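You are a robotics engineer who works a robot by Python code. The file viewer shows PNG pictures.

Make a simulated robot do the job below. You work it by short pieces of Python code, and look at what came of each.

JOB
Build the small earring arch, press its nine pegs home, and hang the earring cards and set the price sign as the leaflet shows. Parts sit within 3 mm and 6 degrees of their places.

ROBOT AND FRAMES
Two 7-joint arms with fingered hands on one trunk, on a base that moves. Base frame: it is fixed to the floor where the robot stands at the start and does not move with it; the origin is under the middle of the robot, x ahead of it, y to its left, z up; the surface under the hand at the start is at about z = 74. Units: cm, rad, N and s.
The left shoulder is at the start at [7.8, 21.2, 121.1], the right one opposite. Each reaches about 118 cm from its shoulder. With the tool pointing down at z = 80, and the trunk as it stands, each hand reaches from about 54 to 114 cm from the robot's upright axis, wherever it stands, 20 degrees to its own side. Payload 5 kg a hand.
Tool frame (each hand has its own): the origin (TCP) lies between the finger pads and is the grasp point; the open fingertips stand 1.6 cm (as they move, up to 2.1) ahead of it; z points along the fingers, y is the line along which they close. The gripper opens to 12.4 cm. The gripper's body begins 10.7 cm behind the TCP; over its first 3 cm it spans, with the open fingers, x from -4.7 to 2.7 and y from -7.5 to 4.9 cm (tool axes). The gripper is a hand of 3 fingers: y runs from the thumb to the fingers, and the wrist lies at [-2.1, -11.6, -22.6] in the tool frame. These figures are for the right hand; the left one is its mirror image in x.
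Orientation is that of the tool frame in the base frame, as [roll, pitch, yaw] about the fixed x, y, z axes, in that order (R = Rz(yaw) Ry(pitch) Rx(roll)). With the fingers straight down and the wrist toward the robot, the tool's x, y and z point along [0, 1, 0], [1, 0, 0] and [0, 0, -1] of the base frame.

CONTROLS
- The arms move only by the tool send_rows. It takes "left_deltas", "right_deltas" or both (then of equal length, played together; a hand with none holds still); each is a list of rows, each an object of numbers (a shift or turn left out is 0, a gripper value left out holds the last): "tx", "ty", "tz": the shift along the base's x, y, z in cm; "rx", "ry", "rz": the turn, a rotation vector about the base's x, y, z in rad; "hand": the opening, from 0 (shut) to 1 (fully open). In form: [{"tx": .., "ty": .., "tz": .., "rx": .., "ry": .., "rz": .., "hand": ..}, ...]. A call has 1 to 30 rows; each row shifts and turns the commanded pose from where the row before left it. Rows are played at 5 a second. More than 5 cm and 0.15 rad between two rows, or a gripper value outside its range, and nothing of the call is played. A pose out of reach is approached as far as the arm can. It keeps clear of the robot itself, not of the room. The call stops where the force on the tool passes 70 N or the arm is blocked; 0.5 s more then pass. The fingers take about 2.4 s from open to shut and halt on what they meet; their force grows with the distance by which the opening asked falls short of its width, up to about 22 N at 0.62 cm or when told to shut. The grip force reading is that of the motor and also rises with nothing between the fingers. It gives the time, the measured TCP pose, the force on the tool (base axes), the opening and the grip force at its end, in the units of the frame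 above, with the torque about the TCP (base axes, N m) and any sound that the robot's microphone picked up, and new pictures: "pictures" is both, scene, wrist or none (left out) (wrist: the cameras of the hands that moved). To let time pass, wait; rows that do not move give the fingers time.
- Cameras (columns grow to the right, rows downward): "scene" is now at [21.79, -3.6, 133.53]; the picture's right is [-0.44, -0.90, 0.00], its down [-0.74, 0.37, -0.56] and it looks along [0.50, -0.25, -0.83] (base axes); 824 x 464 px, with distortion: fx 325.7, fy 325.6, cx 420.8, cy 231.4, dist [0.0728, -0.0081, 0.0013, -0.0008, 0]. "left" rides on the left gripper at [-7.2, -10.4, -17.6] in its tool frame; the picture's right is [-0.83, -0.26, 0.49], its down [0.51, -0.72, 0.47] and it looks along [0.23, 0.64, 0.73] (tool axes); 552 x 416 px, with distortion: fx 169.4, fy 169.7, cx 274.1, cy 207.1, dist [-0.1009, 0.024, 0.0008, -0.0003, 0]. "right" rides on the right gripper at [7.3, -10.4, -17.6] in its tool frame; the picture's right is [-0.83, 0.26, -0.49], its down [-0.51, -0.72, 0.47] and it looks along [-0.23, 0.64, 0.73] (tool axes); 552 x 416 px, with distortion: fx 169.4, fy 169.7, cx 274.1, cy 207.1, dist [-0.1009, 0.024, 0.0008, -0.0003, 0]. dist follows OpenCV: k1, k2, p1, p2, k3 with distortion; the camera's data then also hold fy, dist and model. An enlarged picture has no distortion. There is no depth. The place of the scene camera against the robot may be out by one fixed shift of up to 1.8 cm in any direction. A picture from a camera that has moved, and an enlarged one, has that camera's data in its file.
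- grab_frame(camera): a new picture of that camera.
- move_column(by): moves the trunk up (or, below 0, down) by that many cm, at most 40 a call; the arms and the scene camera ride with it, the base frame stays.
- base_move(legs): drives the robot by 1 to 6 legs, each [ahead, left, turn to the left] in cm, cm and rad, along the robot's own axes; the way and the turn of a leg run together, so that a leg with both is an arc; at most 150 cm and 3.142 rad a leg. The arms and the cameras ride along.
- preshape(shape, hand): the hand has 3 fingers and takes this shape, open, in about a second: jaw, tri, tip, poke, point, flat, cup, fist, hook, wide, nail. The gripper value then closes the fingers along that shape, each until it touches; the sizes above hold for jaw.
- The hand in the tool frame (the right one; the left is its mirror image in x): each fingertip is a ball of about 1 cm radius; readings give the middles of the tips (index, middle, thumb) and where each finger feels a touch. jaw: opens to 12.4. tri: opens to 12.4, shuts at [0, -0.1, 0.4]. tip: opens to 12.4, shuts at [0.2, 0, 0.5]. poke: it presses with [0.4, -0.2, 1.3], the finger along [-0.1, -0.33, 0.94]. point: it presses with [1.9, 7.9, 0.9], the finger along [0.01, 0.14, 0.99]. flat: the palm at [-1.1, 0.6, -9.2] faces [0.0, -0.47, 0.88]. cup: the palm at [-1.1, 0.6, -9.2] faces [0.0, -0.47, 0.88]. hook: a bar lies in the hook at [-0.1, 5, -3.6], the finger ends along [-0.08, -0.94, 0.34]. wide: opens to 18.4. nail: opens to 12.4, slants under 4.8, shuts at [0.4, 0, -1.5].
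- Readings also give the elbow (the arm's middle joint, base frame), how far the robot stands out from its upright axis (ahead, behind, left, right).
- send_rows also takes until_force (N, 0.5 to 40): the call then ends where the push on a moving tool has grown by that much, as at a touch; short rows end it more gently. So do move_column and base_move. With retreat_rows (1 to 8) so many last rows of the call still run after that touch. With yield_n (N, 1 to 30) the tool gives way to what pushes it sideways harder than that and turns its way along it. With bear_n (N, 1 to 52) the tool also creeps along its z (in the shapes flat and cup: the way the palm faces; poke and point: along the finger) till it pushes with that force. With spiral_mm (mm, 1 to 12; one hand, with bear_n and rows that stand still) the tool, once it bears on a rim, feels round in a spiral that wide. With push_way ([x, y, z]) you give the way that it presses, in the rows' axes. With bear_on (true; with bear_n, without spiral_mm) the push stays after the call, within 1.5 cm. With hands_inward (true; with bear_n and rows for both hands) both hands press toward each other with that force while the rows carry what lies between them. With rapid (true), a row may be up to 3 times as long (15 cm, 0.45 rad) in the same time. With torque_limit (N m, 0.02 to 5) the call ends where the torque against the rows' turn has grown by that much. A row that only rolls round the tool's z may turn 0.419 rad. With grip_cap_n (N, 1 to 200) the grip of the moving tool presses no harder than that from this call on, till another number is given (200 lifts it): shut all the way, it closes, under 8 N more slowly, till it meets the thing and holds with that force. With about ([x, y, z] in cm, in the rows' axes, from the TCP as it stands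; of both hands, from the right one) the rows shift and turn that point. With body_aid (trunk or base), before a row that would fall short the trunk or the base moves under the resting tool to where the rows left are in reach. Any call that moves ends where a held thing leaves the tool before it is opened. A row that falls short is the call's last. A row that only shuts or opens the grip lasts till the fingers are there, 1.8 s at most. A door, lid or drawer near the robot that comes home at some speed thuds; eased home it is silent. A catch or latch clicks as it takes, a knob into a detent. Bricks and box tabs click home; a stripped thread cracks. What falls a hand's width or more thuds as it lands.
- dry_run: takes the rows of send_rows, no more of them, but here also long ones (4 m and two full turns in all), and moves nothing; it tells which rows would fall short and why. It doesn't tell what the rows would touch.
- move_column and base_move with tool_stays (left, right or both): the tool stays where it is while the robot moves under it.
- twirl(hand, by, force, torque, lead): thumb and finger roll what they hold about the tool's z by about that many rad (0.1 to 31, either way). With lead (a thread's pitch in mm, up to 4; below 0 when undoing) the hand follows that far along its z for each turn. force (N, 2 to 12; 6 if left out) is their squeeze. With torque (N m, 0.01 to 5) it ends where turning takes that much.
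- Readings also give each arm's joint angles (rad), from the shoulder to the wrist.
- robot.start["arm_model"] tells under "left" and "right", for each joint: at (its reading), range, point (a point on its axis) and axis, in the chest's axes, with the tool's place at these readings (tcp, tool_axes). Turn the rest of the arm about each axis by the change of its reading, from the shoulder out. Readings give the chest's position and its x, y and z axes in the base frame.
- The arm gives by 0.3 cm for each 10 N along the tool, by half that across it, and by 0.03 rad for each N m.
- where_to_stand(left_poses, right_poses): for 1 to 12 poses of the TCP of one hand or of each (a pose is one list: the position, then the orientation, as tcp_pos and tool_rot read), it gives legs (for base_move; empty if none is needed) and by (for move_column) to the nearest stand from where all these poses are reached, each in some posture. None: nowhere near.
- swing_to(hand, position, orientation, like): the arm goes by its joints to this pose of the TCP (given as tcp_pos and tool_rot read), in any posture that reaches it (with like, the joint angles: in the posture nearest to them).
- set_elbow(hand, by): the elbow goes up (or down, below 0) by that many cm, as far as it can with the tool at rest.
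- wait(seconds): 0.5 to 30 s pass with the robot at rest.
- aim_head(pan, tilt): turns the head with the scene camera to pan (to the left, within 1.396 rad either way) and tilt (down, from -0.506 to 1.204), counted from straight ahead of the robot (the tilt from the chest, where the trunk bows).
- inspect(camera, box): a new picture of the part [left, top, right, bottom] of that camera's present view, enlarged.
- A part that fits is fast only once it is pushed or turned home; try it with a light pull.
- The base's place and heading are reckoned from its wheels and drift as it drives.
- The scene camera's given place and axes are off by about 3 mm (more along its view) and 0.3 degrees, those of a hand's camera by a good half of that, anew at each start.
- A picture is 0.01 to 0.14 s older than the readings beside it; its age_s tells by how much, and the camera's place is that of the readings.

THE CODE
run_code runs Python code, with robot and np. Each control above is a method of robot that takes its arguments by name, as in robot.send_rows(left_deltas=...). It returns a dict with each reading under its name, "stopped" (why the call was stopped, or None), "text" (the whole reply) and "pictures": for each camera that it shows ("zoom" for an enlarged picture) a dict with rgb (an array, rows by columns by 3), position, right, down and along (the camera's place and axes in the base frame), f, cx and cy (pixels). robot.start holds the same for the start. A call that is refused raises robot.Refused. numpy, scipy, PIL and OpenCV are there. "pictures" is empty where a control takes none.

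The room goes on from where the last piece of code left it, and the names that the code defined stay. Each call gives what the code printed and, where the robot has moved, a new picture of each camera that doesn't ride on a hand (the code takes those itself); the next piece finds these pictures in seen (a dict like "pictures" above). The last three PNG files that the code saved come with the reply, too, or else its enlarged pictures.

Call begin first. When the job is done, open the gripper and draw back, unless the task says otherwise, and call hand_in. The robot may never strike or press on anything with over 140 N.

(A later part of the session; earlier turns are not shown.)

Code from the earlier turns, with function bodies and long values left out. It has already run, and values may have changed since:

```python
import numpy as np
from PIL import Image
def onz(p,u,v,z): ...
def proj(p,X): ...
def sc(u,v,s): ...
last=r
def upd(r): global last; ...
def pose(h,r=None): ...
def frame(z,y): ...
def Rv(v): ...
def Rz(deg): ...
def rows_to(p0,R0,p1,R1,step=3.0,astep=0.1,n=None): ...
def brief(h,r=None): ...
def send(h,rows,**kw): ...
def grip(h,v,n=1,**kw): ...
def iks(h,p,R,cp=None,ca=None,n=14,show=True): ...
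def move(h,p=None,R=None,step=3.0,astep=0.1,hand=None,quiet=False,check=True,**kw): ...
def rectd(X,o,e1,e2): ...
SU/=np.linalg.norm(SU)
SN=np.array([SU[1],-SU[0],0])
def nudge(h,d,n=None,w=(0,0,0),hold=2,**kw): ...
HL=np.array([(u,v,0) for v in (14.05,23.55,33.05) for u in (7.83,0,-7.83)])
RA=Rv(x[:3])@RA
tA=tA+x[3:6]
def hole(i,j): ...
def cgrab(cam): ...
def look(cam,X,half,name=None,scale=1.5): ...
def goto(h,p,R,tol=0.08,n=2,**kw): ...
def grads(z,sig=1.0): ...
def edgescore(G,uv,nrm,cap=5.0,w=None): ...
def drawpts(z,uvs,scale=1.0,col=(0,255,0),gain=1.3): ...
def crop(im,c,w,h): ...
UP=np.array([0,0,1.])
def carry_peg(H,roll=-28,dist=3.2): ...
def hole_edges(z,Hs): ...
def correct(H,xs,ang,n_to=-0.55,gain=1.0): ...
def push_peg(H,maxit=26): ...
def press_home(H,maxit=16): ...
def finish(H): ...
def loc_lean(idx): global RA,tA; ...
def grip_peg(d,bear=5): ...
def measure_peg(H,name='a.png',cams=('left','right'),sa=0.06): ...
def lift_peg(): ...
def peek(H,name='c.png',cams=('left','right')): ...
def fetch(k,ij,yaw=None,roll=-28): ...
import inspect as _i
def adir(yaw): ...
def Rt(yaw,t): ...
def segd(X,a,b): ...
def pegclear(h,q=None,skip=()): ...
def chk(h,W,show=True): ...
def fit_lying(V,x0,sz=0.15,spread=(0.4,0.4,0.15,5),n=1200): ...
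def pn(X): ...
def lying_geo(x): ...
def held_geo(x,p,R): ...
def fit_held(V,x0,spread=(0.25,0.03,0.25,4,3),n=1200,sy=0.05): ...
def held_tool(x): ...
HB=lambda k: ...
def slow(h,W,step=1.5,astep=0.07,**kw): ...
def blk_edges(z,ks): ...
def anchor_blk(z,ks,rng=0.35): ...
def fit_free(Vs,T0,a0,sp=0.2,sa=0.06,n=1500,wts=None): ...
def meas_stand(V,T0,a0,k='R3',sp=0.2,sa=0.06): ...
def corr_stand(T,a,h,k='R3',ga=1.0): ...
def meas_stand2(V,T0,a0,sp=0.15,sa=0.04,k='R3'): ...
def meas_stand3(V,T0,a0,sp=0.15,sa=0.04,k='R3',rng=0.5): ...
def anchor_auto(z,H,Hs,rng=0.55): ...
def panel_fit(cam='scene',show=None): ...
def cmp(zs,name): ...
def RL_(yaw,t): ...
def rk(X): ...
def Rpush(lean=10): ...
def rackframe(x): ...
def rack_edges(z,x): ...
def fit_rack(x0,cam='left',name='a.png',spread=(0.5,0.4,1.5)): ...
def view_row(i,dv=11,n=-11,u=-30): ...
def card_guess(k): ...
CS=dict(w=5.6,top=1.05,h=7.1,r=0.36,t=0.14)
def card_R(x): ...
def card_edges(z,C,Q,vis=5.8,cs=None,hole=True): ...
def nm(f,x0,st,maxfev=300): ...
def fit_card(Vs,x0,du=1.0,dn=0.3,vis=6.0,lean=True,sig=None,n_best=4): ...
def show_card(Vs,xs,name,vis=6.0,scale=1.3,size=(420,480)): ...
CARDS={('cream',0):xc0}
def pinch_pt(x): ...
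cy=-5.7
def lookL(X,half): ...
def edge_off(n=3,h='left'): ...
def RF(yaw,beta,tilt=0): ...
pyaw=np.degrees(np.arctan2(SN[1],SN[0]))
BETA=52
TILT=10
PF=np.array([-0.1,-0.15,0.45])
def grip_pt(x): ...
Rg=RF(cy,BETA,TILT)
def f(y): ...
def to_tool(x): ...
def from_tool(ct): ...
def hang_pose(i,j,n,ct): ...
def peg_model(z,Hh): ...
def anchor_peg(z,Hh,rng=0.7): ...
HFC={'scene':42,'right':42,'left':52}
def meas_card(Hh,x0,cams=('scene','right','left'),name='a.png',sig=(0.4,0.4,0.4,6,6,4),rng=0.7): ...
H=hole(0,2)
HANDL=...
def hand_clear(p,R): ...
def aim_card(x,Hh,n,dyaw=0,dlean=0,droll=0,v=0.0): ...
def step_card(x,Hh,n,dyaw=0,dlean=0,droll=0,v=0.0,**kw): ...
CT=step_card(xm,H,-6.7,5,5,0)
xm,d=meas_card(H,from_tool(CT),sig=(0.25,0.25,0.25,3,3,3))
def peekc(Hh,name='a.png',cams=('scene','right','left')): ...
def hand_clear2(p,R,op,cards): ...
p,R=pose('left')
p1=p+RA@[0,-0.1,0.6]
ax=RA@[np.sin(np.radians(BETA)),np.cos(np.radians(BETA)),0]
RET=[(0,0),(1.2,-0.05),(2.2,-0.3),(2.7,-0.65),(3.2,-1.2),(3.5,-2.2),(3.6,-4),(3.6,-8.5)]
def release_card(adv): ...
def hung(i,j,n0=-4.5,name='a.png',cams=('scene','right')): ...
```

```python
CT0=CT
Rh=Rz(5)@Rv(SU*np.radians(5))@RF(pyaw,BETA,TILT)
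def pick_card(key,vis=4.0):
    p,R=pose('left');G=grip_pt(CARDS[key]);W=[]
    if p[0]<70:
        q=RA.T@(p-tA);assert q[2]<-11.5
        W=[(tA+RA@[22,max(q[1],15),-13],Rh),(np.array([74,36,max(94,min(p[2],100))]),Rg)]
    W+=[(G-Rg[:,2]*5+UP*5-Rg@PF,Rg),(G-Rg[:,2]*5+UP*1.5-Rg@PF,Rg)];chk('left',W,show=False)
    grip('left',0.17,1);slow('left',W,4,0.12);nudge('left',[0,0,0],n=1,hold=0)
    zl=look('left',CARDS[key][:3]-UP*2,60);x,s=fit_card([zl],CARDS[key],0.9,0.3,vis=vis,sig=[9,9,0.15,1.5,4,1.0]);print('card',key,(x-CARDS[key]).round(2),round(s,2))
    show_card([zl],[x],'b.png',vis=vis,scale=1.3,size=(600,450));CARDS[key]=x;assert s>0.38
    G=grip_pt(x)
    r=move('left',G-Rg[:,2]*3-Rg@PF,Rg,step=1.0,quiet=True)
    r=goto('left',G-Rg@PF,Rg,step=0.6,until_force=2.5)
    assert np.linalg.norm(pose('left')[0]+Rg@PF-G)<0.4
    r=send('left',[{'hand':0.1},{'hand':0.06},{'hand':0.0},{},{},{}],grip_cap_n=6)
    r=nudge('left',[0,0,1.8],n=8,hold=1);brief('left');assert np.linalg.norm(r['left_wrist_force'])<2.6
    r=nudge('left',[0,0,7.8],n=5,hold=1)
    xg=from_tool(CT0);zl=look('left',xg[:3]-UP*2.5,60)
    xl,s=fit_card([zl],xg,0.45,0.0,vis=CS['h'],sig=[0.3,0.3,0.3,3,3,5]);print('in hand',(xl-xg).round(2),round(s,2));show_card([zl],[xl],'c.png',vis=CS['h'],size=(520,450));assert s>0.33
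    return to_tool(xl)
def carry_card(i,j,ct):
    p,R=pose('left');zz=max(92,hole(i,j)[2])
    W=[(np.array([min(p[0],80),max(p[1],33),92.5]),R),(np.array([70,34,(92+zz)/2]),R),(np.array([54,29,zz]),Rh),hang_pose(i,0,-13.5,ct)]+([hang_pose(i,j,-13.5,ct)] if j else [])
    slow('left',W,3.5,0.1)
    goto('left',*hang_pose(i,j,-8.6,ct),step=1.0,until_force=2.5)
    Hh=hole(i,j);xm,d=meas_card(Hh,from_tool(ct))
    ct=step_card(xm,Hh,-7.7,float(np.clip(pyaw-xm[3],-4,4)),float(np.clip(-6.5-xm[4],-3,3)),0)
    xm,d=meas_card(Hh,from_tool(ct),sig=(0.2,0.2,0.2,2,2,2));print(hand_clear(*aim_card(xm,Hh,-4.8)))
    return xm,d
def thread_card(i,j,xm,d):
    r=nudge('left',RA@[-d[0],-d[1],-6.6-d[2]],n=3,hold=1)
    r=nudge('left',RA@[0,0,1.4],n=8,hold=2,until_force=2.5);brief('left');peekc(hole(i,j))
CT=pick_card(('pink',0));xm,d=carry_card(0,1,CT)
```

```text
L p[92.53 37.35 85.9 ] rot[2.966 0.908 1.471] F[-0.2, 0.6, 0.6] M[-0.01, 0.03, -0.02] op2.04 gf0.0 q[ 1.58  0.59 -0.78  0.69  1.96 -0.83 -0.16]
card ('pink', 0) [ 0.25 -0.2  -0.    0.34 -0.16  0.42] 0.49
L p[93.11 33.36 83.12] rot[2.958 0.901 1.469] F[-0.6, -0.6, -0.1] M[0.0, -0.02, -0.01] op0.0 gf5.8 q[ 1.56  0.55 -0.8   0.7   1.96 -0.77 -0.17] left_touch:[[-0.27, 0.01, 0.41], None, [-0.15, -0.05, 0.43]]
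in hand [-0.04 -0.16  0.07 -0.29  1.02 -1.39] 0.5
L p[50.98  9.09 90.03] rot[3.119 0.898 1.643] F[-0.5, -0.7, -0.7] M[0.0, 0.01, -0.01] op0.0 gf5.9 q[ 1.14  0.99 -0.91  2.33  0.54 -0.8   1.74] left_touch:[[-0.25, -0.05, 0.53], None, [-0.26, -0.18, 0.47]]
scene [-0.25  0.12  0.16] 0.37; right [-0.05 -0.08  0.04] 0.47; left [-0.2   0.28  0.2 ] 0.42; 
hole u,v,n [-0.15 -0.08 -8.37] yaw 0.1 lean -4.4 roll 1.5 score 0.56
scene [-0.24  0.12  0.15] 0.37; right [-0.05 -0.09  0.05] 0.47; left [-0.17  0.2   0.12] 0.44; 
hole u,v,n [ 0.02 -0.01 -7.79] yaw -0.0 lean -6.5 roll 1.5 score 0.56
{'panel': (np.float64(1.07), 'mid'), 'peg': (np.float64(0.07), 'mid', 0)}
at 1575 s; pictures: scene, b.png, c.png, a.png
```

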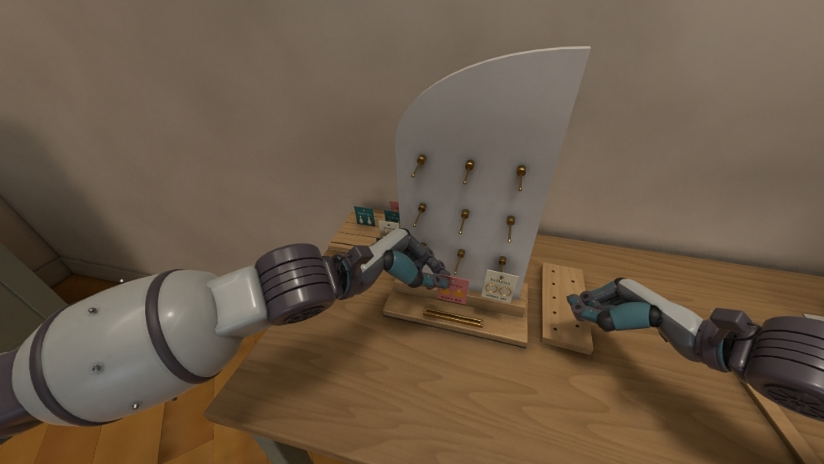

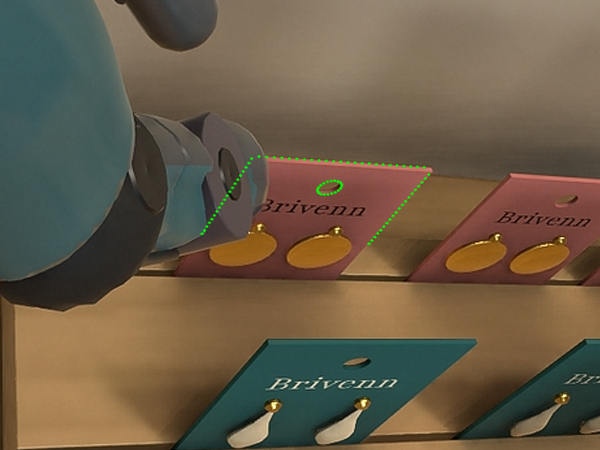

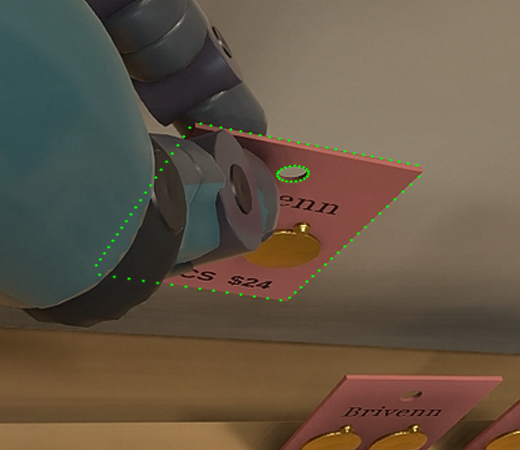

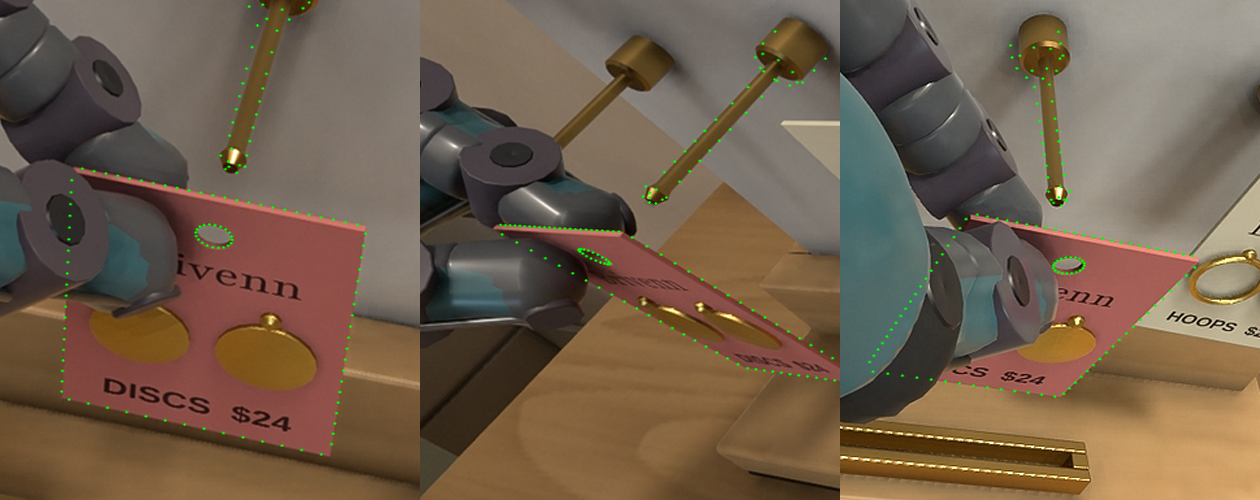

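```python
H=hole(0,1);ct=step_card(xm,H,-7.4,0,0,2.0);xm,d=meas_card(H,from_tool(ct),sig=(0.15,0.15,0.15,2,2,2),name='b.png');print(hand_clear(*aim_card(xm,H,-4.8)))
assert np.abs(d[:2]).max()<0.2
thread_card(0,1,xm,d)
```

```text
scene [-0.24  0.11  0.15] 0.37; right [-0.04 -0.09  0.03] 0.49; left [-0.09  0.21  0.19] 0.44; 
hole u,v,n [ 0.01 -0.01 -7.32] yaw -0.1 lean -6.6 roll 3.4 score 0.55
{'panel': (np.float64(1.16), 'mid'), 'peg': (np.float64(0.32), 'mid', 0)}
L p[58.92  8.09 90.21] rot[3.035 0.879 1.573] F[-0.4, 0.1, 0.1] M[0.01, -0.02, 0.02] op0.0 gf6.1 q[ 1.25  0.89 -0.95  2.15  0.6  -0.77  1.62] left_touch:[[-0.33, -0.01, 0.37], None, [-0.19, -0.13, 0.37]]
at 1579 s; pictures: scene, b.png, a.png
```

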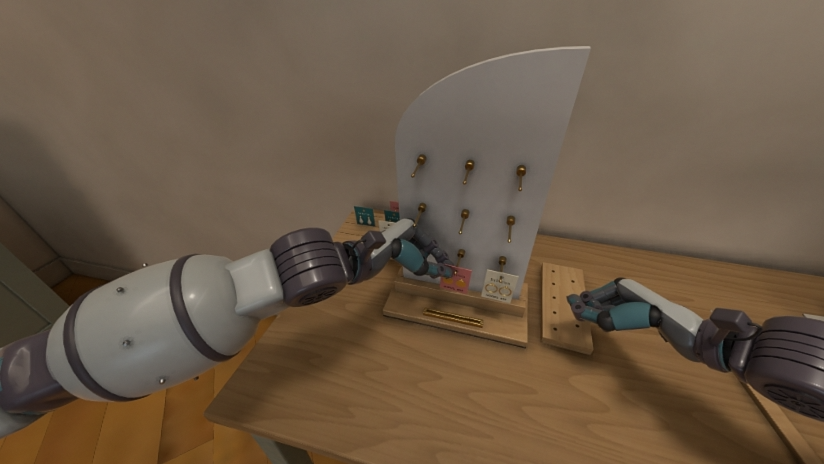

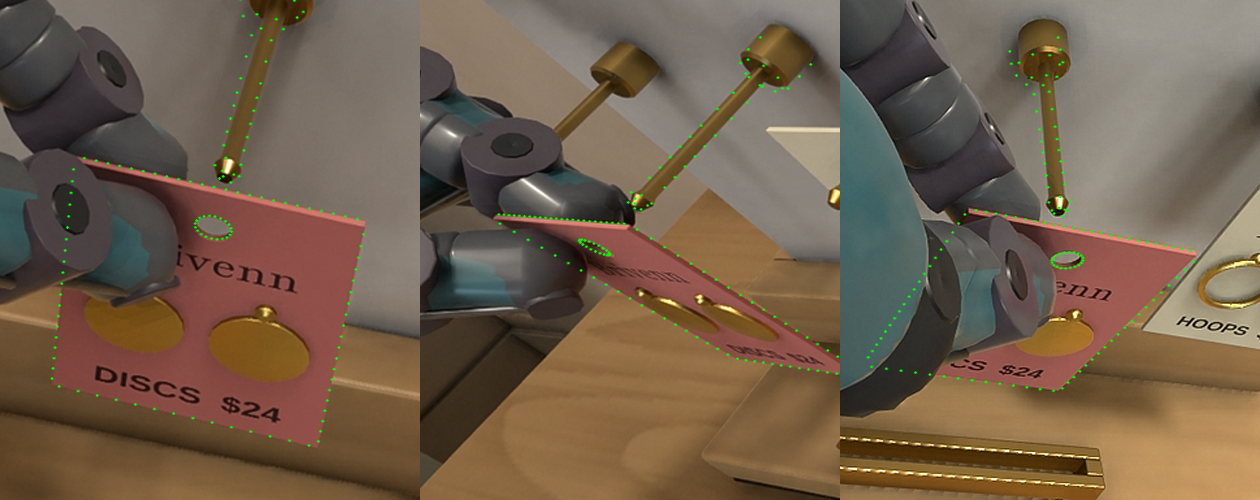

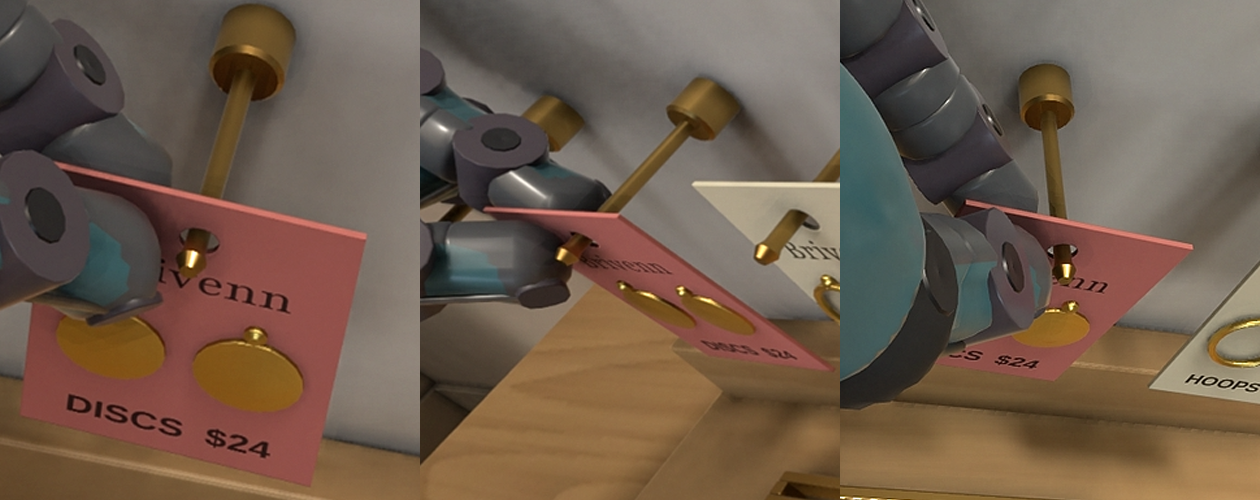

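```python
release_card(0.45);upd(robot.wait(seconds=1.5));xh_,d=hung(0,1,-4.75,name='d.png')
assert abs(d[1]+0.12)<0.3 and -5.4<d[2]<-4.0
BETA=50;Rg=RF(cy,BETA,TILT);Rh=Rz(5)@Rv(SU*np.radians(4.5))@RF(pyaw,BETA,TILT)
c_=PF+Rv([0,np.radians(0),0])@(CT0[0]-PF)
Q=Rg.T@RF(cy,52,TILT);CT0=(PF+Q@(CT0[0]-PF),Q@CT0[1])
CT=pick_card(('teal',0));xm,d=carry_card(0,0,CT)
```

```text
op 1.08 None
L p[51.27 12.05 92.23] rot[3.035 0.878 1.573] F[-0.3, 0.6, -0.5] M[0.02, 0.02, 0.01] op1.08 gf0.0 q[ 1.16  1.07 -0.89  2.35  0.56 -0.76  1.71]
scene [-0.16  0.1   0.13] 0.3; right [-0.04 -0.08  0.02] 0.36; 
hole u,v,n [-0.04 -0.15 -4.88] yaw -0.1 lean -1.7 roll 0.7 score 0.64
L p[87.73 38.34 85.87] rot[2.97  0.876 1.473] F[0.4, 0.5, 0.0] M[-0.01, 0.01, -0.05] op2.19 gf0.0 q[ 1.5   0.75 -0.83  0.98  1.94 -0.75 -0.02]
card ('teal', 0) [ 0.24 -0.25 -0.   -0.45 -1.43 -0.2 ] 0.58
L p[88.48 34.32 82.96] rot[2.967 0.873 1.473] F[0.0, 0.1, 0.8] M[0.01, 0.0, -0.05] op0.01 gf6.2 q[ 1.48  0.7  -0.83  0.98  1.9  -0.7  -0.  ] left_touch:[[-0.16, 0.03, 0.51], None, [-0.17, -0.05, 0.58]]
in hand [ 0.02 -0.2  -0.08  0.69  0.75 -1.97] 0.54
L p[52.05 16.74 90.35] rot[3.089 0.865 1.616] F[0.2, -0.7, 0.0] M[0.03, 0.0, -0.02] op0.01 gf5.8 q[ 1.17  1.18 -0.92  2.3   0.67 -0.64  1.66] heard:thud
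scene [0.03 0.09 0.08] 0.6; right [-0.01 -0.11 -0.07] 0.48; left [0.12 0.08 0.16] 0.64; 
hole u,v,n [ 0.15 -0.21 -8.58] yaw -6.1 lean -11.4 roll -3.2 score 0.18
scene [0.03 0.09 0.08] 0.59; right [-0.01 -0.1  -0.07] 0.5; left [0.23 0.1  0.26] 0.61; 
hole u,v,n [ 0.18  0.14 -7.53] yaw -0.4 lean -9.0 roll -5.5 score 0.14
{'panel': (np.float64(2.14), 'idx'), 'peg': (np.float64(0.14), 'thb', 0)}
at 1610 s; pictures: scene, b.png, c.png, a.png
```

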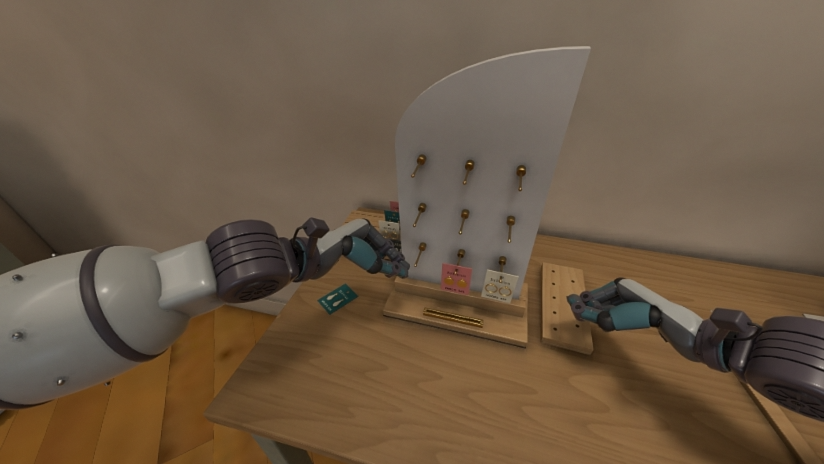

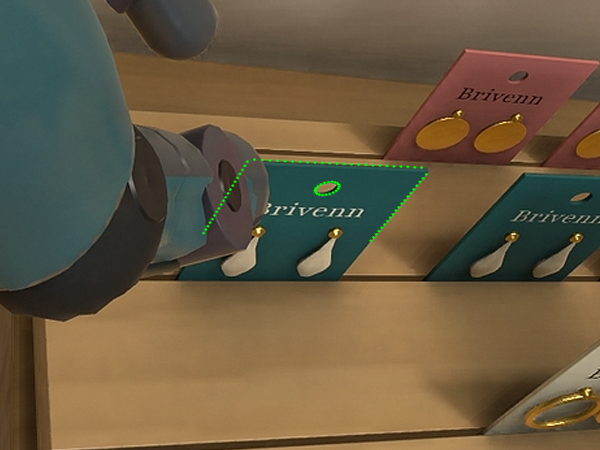

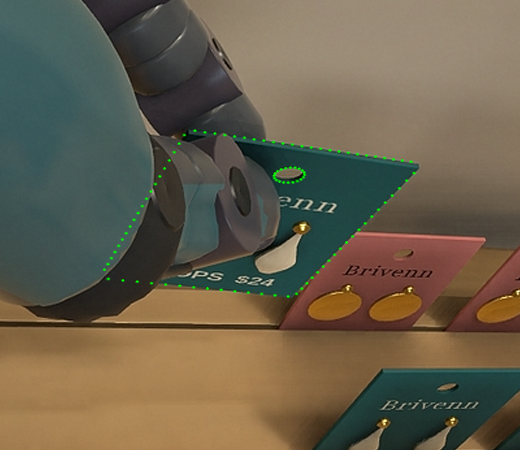

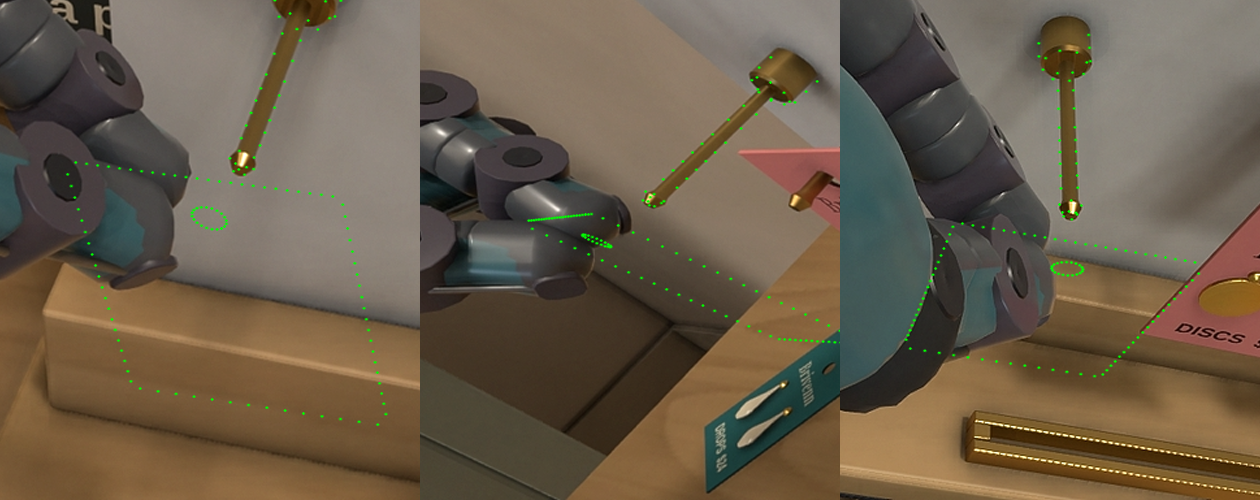

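```python
p,R=pose('left');slow('left',[(p-SN*6,R),(np.array([52,30,94]),RF(pyaw,15,0))],3,0.12)
z=cgrab('scene');c0=onz(z,338,298,74.1);print(c0)
zs=look('scene',c0+[0,4,0],60,'a.png',1.5);zl=look('left',c0+[0,3,0],75,'b.png',1.6)
```

```text
L p[52.12 29.96 93.82] rot[3.136 0.266 1.433] F[0.3, -0.1, -0.6] M[-0.01, -0.02, -0.01] op0.01 gf6.2 q[ 1.5   1.3  -0.99  2.27  1.11 -1.04  0.96]
[62.764 32.313 74.1  ]
at 1613 s; pictures: scene, a.png, b.png
```

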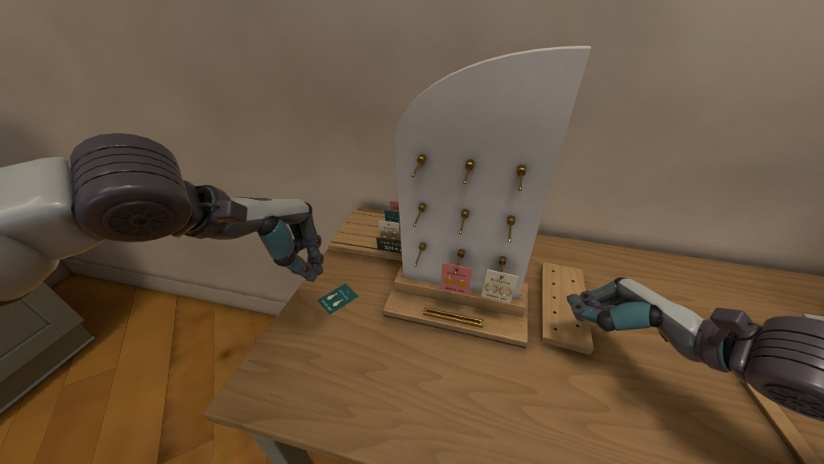

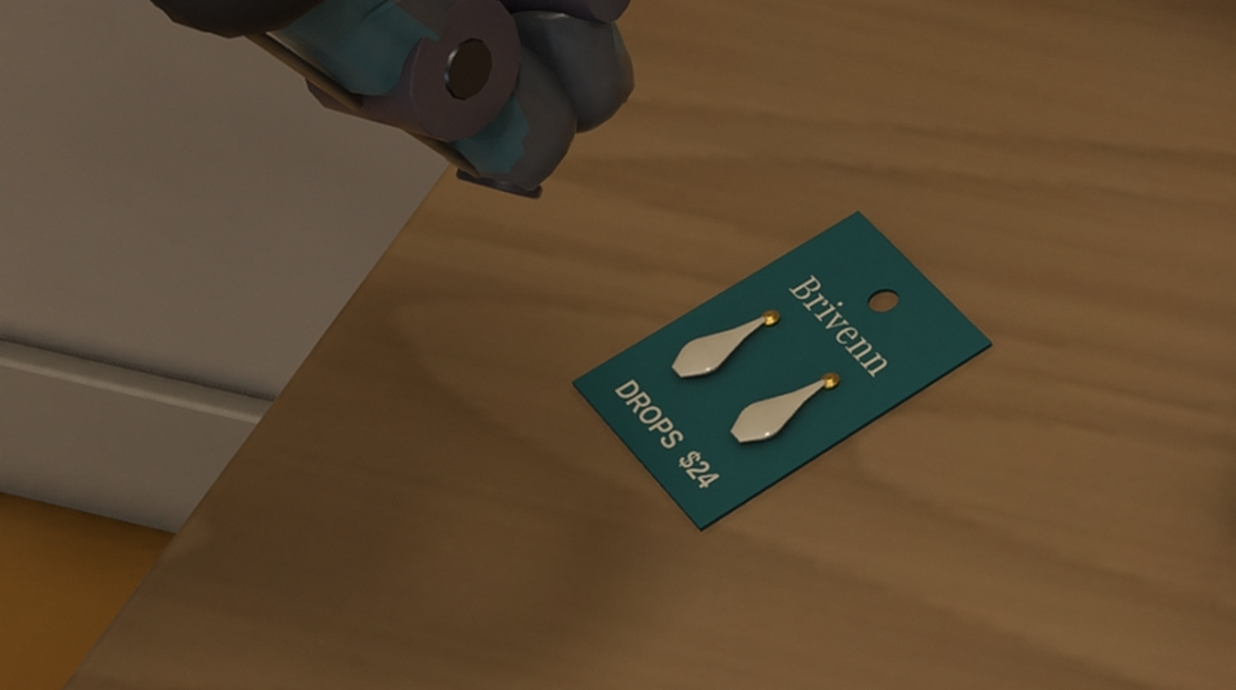

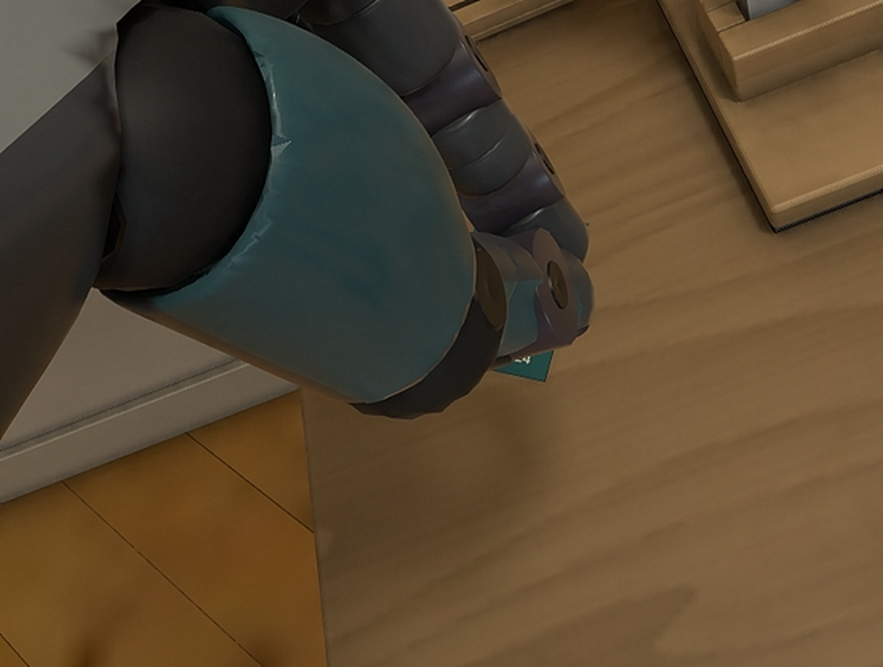

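```python
P4=[onz(zs,*sc(*uv,1.5),74.14) for uv in [(858,211),(992,343),(701,527),(572,383)]];Hc=onz(zs,*sc(884,299,1.5),74.14)
print(np.round(P4,2),Hc.round(2),[np.linalg.norm(P4[i]-P4[(i+1)%4]).round(2) for i in range(4)])
upv=(P4[0]+P4[1]-P4[2]-P4[3]);uyaw=np.degrees(np.arctan2(upv[1],upv[0]));print('up yaw',uyaw)
TE=[onz(zs,*sc(*uv,1.5),74) for uv in [(440,177),(67,688)]];te=(TE[0]-TE[1])/np.linalg.norm(TE[0]-TE[1]);tn=np.array([-te[1],te[0],0]);print(TE,np.degrees(np.arctan2(tn[1],tn[0])),(TE[0]-Hc)@tn)
print([(onz(zl,*sc(*uv,1.6),74)-TE[0])@tn for uv in [(302,400),(328,660)]],onz(zl,*sc(545,381,1.6),74.14))
def flatQ(uy):
    u=adir(uy);return np.stack([adir(uy+90),u,-UP],1)   # left, up, into
Q0=card_R(np.r_[0,0,0,cy,-1.5,0]);RGC=Q0.T@Rg   # tool axes in card axes at the rack grip
print(RGC.round(2))
for uy in (0,15,30):
    Rf_=flatQ(uy)@RGC;Pf=TE[0]-te*7+tn*1.3+UP*0.1
    print(uy,Rf_[:,2].round(2));iks('left',Pf-Rf_@PF,Rf_,show=3)
```

```text
[[67.36 32.03 74.14]
 [63.83 27.81 74.14]
 [58.13 32.63 74.14]
 [61.59 36.82 74.14]] [64.8  30.62 74.14] [np.float64(5.5), np.float64(7.46), np.float64(5.44), np.float64(7.5)]
up yaw -39.972780344899945
[array([67.362, 42.333, 74.   ]), array([52.772, 44.273, 74.   ])] 82.42481936478285 11.94782611760002
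[np.float64(-0.2151850097995916), np.float64(-0.13164332535063236)] [57.974 32.41  74.14 ]
[[ 0.64  0.13 -0.75]
 [-0.77  0.09 -0.64]
 [-0.02  0.99  0.16]]
0 [-0.64 -0.75 -0.16]
 m0.16 [ 1.55  0.78 -1.13  0.81 -1.3   1.85 -2.25] elb [ 30.  58. 101.] wr [73. 62. 89.]
 m0.11 [ 1.49  0.76 -0.96  0.81 -1.42  1.9  -2.24] elb [30. 58. 99.] wr [73. 62. 89.]
 m0.06 [ 1.45  0.73 -0.83  0.81 -1.52  1.94 -2.24] elb [29. 57. 98.] wr [73. 62. 89.]
15 [-0.42 -0.89 -0.16]
 m0.31 [ 1.42  0.89 -0.99  0.99  1.91 -1.7   1.14] elb [ 25.  62. 100.] wr [68. 64. 89.]
 m0.30 [ 1.41  0.89 -0.97  0.99  1.9  -1.7   1.15] elb [25. 62. 99.] wr [68. 64. 89.]
 m0.30 [ 1.41  0.89 -0.96  0.99 -1.25  1.71 -1.99] elb [25. 62. 99.] wr [68. 64. 89.]
30 [-0.17 -0.97 -0.16]
 m0.50 [ 1.26  0.99 -0.85  1.18  1.95 -1.51  1.38] elb [19. 66. 99.] wr [62. 65. 89.]
 m0.50 [ 1.26  0.99 -0.85  1.18  1.95 -1.51  1.38] elb [19. 66. 99.] wr [62. 65. 89.]
 m0.50 [ 1.26  0.99 -0.85  1.18 -1.19  1.51 -1.76] elb [19. 66. 99.] wr [62. 65. 89.]
at 1613 s; pictures: none, as the robot has not moved
```

```python
def flat_edges(z,x): return card_edges(z,np.array([x[0],x[1],74.07]),flatQ(x[2]),7.5)
CS.update(w=5.5,h=7.5)
def fit_flat(z,x0,sp=(0.6,0.6,8),n=900):
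    G=[grads(z,1.0),grads(z,3.0)];f=lambda x,k=0:-edgescore(G[k],*flat_edges(z,x),cap=4.0 if k==0 else 2.0)
    rg=np.random.default_rng(0);c=[np.array(x0)+rg.normal(0,1,3)*sp for i in range(n)];c.sort(key=lambda x:f(x,1))
    b=min((nm(f,nm(lambda x:f(x,1),y,[.1,.1,1.5],100).x,[.05,.05,.7],150) for y in c[:5]),key=lambda s:s.fun);print('flat',b.x.round(2),round(-b.fun,2));return b.x
def drag_pose(x,h=1.45):
    Q=flatQ(x[2]);C=np.array([x[0],x[1],74.14]);A=C+Q@[-1.7,-0.05,0];B=C+Q@[0,-5.6,0];R=frame(-UP,A-B);return (A+B)/2+UP*h+R@[0,0.08,0],R
xf=np.array([Hc[0],Hc[1],uyaw]);grip('left',0.325,1)
W=[drag_pose(xf,9),drag_pose(xf,3)];chk('left',W);slow('left',W,3,0.12);goto('left',*drag_pose(xf,2.3),step=0.5);print(last['left_fingertips'])
r=send('left',[{'tz':-0.2}]*8,until_force=2.5);r=send('left',[{}]*4,bear_n=3);brief('left')
def drag_to(x0,x1,n=10):
    p0,R0=drag_pose(x0);rows=[]
    for s in np.linspace(0,1,n+1)[1:]:
        p1,R1=drag_pose(x0+(x1-x0)*s);rows+=rows_to(p0,R0,p1,R1,n=1);p0,R0=p1,R1
    r=send('left',rows+[{}],bear_n=3);brief('left')
x1=xf+[0,1.5,15];drag_to(xf,x1,8)
zs=look('scene',np.r_[x1[:2],74]+[-2,2,0],50);x=fit_flat(zs,x1);Image.fromarray(drawpts(zs,[flat_edges(zs,x)[0]],1.3)).save('a.png');print(x1)
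```

```text
[ 1.51  1.07 -1.07  1.79  1.52 -0.99 -0.39] 0.0 {'table': (10.8, 'pip'), 'panel': (7.4, 'pip'), 'pegs': (11.9, 'pip', 0)}
[ 1.45  1.04 -1.1   1.75  1.49 -0.91 -0.43] 0.0 {'table': (4.8, 'pip'), 'panel': (7.4, 'pip')}
L p[61.82 31.67 77.19] rot[-3.139 -0.004  0.576] F[-0.2, 0.2, -0.4] M[-0.01, 0.05, -0.05] op3.76 gf0.0 q[ 1.46  1.05 -1.12  1.76  1.49 -0.9  -0.42]
[[-0.14, 2.99, 0.49], [1.3, -0.38, -5.64], [0.0, -3.07, 0.33]]
L p[62.   31.74 75.83] rot[3.139 0.003 0.577] F[0.4, 0.6, 2.1] M[-0.09, -0.02, -0.02] op3.88 gf0.1 q[ 1.44  1.04 -1.12  1.74  1.49 -0.88 -0.44] left_touch:[[-0.51, 3.3, 1.69], None, None]
L p[61.8  32.62 75.8 ] rot[3.136 0.007 0.837] F[-0.3, 0.0, 1.8] M[-0.09, -0.02, 0.0] op3.99 gf0.1 q[ 1.41  1.08 -1.11  1.82  1.25 -0.83 -0.04] left_touch:[[-0.4, 3.33, 1.57], None, None]
flat [ 65.12  31.55 -36.89] 0.4
[ 64.804  32.12  -24.973]
at 1623 s; pictures: scene, a.png
```

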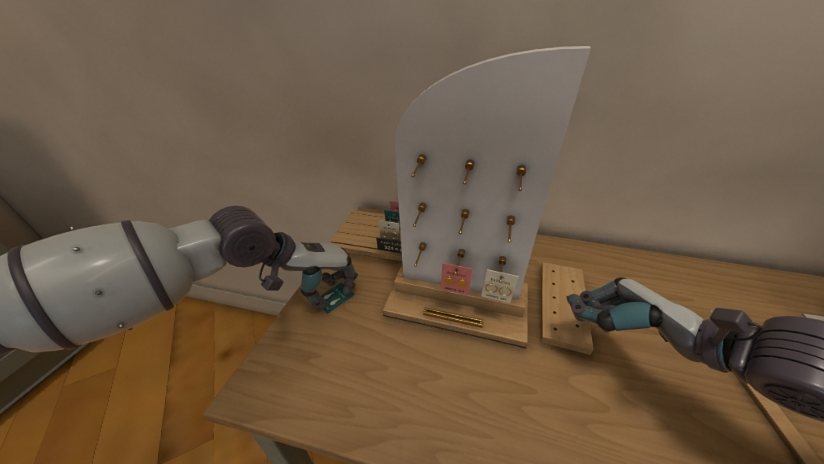

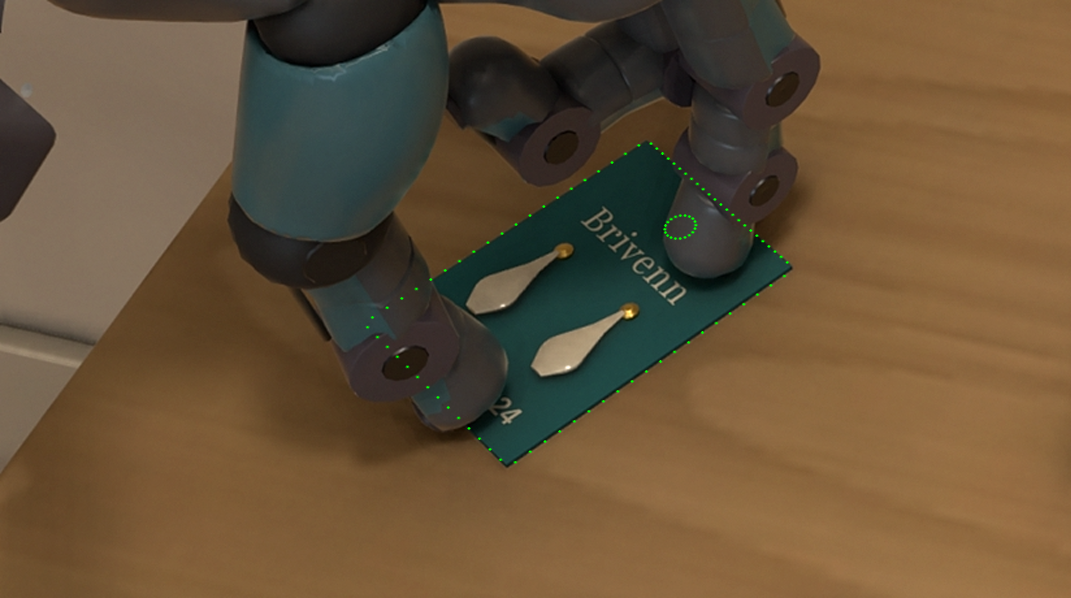

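```python
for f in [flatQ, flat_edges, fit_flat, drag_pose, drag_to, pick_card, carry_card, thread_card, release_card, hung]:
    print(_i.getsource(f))
print(brief(last) if callable(brief) else '')
```

```text
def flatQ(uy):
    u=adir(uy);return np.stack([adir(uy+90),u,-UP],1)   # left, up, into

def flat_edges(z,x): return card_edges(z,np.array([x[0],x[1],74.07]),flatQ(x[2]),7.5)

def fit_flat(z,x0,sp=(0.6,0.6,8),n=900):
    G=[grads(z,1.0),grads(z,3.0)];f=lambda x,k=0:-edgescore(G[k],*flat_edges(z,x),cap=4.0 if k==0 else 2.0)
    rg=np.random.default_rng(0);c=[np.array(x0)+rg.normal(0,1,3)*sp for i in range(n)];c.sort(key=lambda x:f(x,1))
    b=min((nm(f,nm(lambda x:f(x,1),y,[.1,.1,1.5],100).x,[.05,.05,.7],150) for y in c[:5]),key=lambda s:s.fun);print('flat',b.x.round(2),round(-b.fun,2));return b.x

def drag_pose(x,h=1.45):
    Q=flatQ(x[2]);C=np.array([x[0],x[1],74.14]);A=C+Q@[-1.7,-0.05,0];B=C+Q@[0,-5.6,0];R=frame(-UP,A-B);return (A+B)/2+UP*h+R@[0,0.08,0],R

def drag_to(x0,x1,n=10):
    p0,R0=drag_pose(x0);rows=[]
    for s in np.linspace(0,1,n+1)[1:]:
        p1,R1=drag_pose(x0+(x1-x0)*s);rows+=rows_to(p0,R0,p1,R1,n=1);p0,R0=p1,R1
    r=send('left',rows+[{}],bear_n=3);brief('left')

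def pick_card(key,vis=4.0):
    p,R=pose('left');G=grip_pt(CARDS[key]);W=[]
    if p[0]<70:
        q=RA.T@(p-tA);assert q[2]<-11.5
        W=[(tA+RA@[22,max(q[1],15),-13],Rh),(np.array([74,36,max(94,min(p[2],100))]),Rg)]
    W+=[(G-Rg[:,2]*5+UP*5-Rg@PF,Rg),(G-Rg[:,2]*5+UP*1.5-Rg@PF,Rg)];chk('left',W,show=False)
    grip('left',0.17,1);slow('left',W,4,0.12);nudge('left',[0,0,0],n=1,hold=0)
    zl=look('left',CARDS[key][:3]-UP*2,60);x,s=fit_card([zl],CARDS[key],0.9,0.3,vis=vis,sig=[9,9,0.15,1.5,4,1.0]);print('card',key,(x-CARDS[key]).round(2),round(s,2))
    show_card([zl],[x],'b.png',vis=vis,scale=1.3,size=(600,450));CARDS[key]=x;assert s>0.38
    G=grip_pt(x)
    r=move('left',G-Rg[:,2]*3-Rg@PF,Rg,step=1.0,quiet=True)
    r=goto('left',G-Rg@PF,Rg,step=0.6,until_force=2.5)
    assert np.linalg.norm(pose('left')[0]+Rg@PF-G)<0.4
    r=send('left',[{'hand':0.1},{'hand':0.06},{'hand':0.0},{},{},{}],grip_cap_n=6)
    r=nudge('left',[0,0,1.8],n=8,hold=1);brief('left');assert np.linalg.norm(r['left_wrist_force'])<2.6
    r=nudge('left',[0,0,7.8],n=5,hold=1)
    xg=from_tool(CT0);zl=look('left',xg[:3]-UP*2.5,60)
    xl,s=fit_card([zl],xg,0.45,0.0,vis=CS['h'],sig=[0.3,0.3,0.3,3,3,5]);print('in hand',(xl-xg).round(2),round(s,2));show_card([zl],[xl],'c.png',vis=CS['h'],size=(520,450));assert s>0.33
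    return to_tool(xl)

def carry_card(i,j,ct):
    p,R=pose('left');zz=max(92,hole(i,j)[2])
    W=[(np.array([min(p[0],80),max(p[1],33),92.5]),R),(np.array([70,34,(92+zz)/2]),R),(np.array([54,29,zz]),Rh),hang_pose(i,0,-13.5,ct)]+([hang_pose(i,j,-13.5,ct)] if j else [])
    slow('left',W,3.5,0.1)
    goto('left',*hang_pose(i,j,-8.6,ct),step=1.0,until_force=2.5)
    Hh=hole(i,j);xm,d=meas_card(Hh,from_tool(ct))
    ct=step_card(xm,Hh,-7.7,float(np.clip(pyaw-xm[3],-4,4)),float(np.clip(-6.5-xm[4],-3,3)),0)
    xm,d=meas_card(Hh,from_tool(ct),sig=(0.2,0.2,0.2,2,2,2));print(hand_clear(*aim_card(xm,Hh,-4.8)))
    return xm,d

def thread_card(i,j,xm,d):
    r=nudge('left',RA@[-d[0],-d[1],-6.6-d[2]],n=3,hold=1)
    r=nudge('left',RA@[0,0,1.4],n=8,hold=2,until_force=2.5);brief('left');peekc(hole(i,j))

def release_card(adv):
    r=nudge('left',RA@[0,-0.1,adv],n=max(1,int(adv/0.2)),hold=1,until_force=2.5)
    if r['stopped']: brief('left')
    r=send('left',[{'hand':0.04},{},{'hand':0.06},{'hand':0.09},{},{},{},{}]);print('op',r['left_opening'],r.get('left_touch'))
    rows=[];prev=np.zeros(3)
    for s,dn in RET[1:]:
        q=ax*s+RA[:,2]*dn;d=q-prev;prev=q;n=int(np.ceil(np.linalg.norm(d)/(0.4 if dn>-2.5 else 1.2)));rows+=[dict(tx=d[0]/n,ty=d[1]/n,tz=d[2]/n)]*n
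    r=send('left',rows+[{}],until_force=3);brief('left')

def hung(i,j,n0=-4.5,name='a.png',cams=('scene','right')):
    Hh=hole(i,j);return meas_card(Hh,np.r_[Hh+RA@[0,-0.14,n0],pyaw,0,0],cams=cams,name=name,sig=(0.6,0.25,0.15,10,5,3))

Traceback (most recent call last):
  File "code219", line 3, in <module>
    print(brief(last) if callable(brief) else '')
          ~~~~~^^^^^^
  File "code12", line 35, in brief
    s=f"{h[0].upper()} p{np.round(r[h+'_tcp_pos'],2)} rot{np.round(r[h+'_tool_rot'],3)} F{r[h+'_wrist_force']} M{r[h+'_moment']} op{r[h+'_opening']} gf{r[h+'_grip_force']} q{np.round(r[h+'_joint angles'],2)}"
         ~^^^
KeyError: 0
at 1623 s; pictures: none, as the robot has not moved
```

```python
print('RGC',RGC.round(3),'PF',PF,'CT0',CT0,'Rg',Rg.round(3),'Rh',Rh.round(3),'RET',RET,'ax',ax)
print(x,TE,te,tn)
brief('left')
```

```text
RGC [[ 0.643  0.133 -0.754]
 [-0.766  0.086 -0.637]
 [-0.02   0.987  0.157]] PF [-0.1  -0.15  0.45] CT0 (array([-1.284, -0.526,  1.423]), array([[ 0.601, -0.772, -0.208],
       [ 0.218, -0.092,  0.972],
       [-0.769, -0.629,  0.113]])) Rg [[ 0.064  0.993  0.098]
 [ 0.64   0.035 -0.768]
 [-0.766  0.112 -0.633]] Rh [[-0.029  0.996  0.086]
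 [ 0.645  0.084 -0.76 ]
 [-0.764  0.034 -0.645]] RET [(0, 0), (1.2, -0.05), (2.2, -0.3), (2.7, -0.65), (3.2, -1.2), (3.5, -2.2), (3.6, -4), (3.6, -8.5)] ax [0.098 0.783 0.615]
[ 65.123  31.552 -36.891] [array([67.362, 42.333, 74.   ]), array([52.772, 44.273, 74.   ])] [ 0.991 -0.132  0.   ] [0.132 0.991 0.   ]
L p[61.8  32.62 75.8 ] rot[3.136 0.007 0.837] F[-0.3, 0.0, 1.8] M[-0.09, -0.02, 0.0] op3.99 gf0.1 q[ 1.41  1.08 -1.11  1.82  1.25 -0.83 -0.04] left_touch:[[-0.4, 3.33, 1.57], None, None]
at 1623 s; pictures: none, as the robot has not moved
```

```python
zs=look('scene',np.array([63,34,74.]),90,'a.png',1.3)
zl=look('left',np.array([62,34,74.]),140,'b.png',1.3)
print(last['left_touch'],last.get('left_fingertips'), [k for k in last if k.startswith('left')])
```

```text
[[-0.4, 3.33, 1.57], None, None] [[-0.14, 2.99, 0.49], [1.32, -0.43, -5.62], [-0.01, -3.13, 0.31]] ['left_tcp_pos', 'left_tool_rot', 'left_wrist_force', 'left_moment', 'left_opening', 'left_grip_force', 'left_shape', 'left_fingertips', 'left_touch', 'left_joint angles', 'left_elbow', "left joints allow a turn about the tool's z of"]
at 1623 s; pictures: a.png, b.png
```

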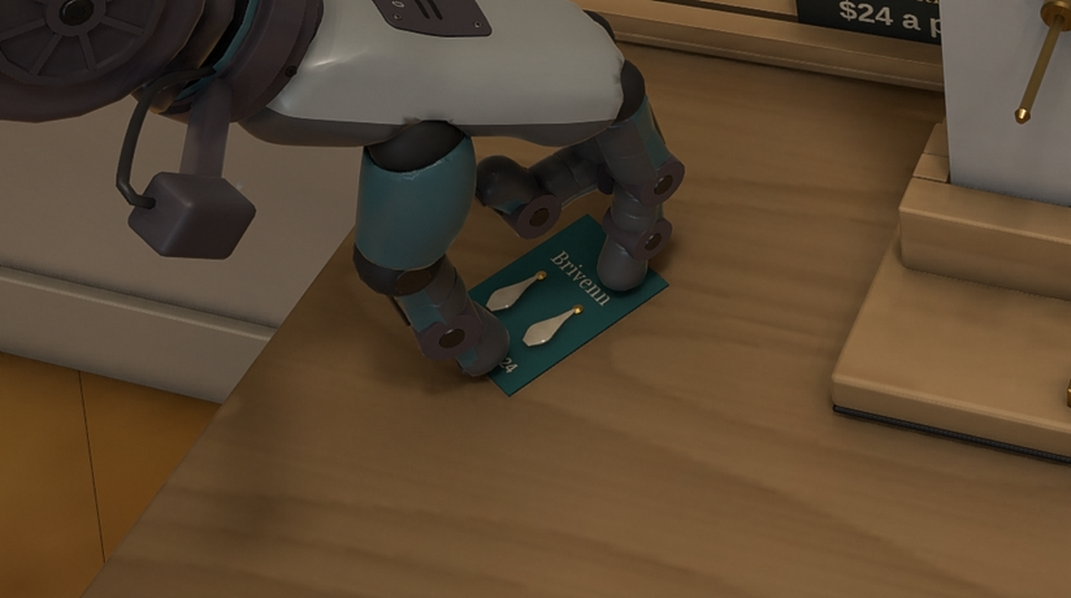

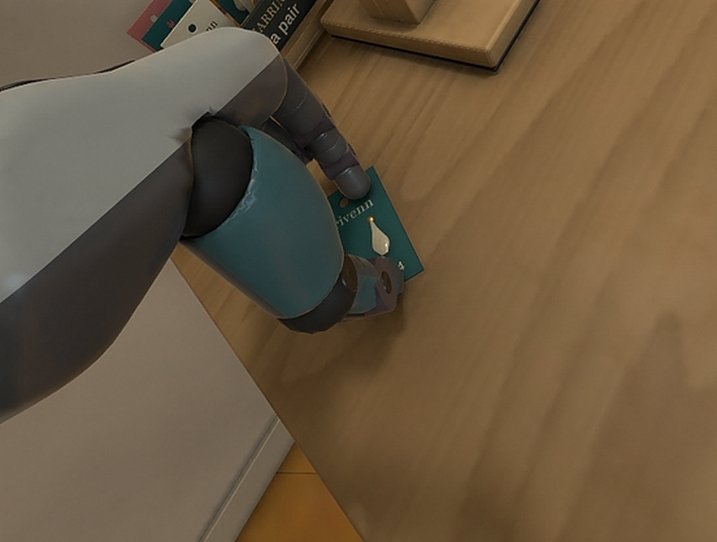

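```python
for k in range(5):
    p,R=pose('left');C=p+R@np.array([-0.4,3.33,1.57]);w=-R[:,0]*np.radians(1.0);d=C+Rv(w)@(p-C)-p
    r=send('left',[dict(tx=d[0],ty=d[1],tz=d[2],rx=w[0],ry=w[1],rz=w[2]),{},{}],bear_n=3.5);brief('left')
    if r['left_touch'][2] is not None: break
print(last['left_fingertips'])
```

```text
L p[61.8  32.6  75.79] rot[3.126 0.002 0.838] F[0.1, -0.2, 1.9] M[0.04, 0.02, 0.0] op3.99 gf0.1 q[ 1.4   1.08 -1.11  1.82  1.25 -0.82 -0.04] left_touch:[[-0.32, 3.31, 1.6], None, [0.33, -3.42, 1.48]]
[[-0.14, 2.99, 0.49], [1.32, -0.43, -5.62], [-0.01, -3.13, 0.31]]
at 1624 s; pictures: scene
```

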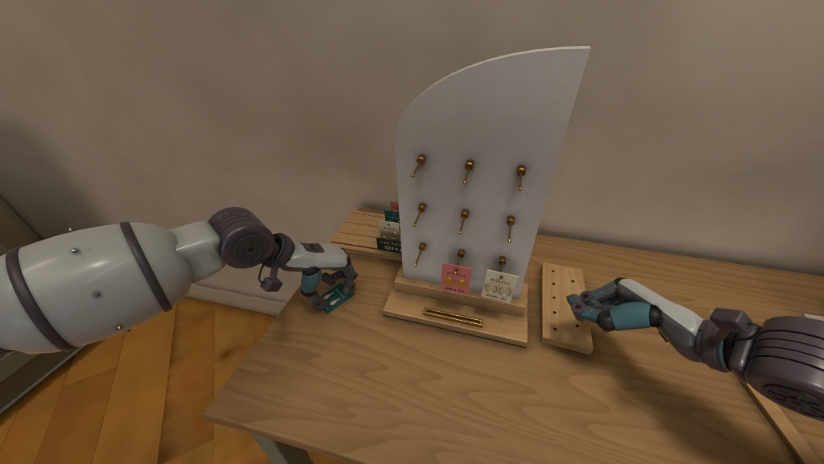

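```python
def touch_on_card(x):
    p,R=pose('left');Q=flatQ(x[2]);C=np.array([x[0],x[1],74.14])
    return [None if t is None else (Q.T@(p+R@np.array(t)-C)).round(2) for t in last['left_touch']]
print(touch_on_card(x))
p,R=pose('left');C=p+R@np.array([-0.4,3.33,1.57]);w=-R[:,0]*np.radians(0.6);d=C+Rv(w)@(p-C)-p
r=send('left',[dict(tx=d[0],ty=d[1],tz=d[2],rx=w[0],ry=w[1],rz=w[2]),{},{},{}],bear_n=4);brief('left');print(touch_on_card(x))
def slide(x0,x1,n,bear=4):
    # rigid planar motion of the hand that takes card pose x0 to x1
    p0,R0=pose('left');rows=[];pa,Ra=p0,R0;C0=np.array([x0[0],x0[1],0])
    for s in np.linspace(0,1,n+1)[1:]:
        xs=x0+(x1-x0)*s;Q=Rz(xs[2]-x0[2]);pb=np.array([xs[0],xs[1],0])+Q@(p0-C0);Rb=Q@R0;rows+=rows_to(pa,Ra,pb,Rb,n=1);pa,Ra=pb,Rb
    r=send('left',rows+[{}],bear_n=bear);brief('left');return r
x1=x+np.array([-0.5,1.5,15]);slide(x,x1,10);print(touch_on_card(x1))
zs=look('scene',np.array([x1[0]-2,x1[1],74.]),60);x=fit_flat(zs,x1);print(x-x1)
drawpts(zs,[flat_edges(zs,x)[0]],1.3)
Image.fromarray(drawpts(zs,[flat_edges(zs,x)[0]],1.3)).save('a.png')
```

```text
[array([-1.77,  0.01, -0.1 ]), None, array([-0.53, -6.64, -0.12])]
L p[61.92 32.61 75.74] rot[3.117 0.002 0.837] F[-1.2, -0.6, 4.5] M[0.08, 0.07, 0.04] op3.78 gf0.0 q[ 1.4   1.09 -1.11  1.83  1.25 -0.8  -0.04] left_touch:[None, None, [0.3, -3.42, 1.6]]
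[None, None, array([-0.48, -6.54,  0.08])]
L p[61.13 33.18 75.75] rot[3.118 0.003 1.094] F[0.0, 0.6, 3.3] M[-0.02, 0.07, 0.03] op4.02 gf0.0 q[ 1.34  1.1  -1.07  1.91  0.96 -0.85  0.38] left_touch:[[-0.56, 3.16, 1.66], None, [-0.73, -3.57, 1.57]]
[array([-2.05, -0.16, -0.03]), None, array([-1.58, -6.87,  0.04])]
flat [ 64.86  32.09 -35.12] 0.39
[  0.236  -0.96  -13.226]
at 1627 s; pictures: scene, a.png
```

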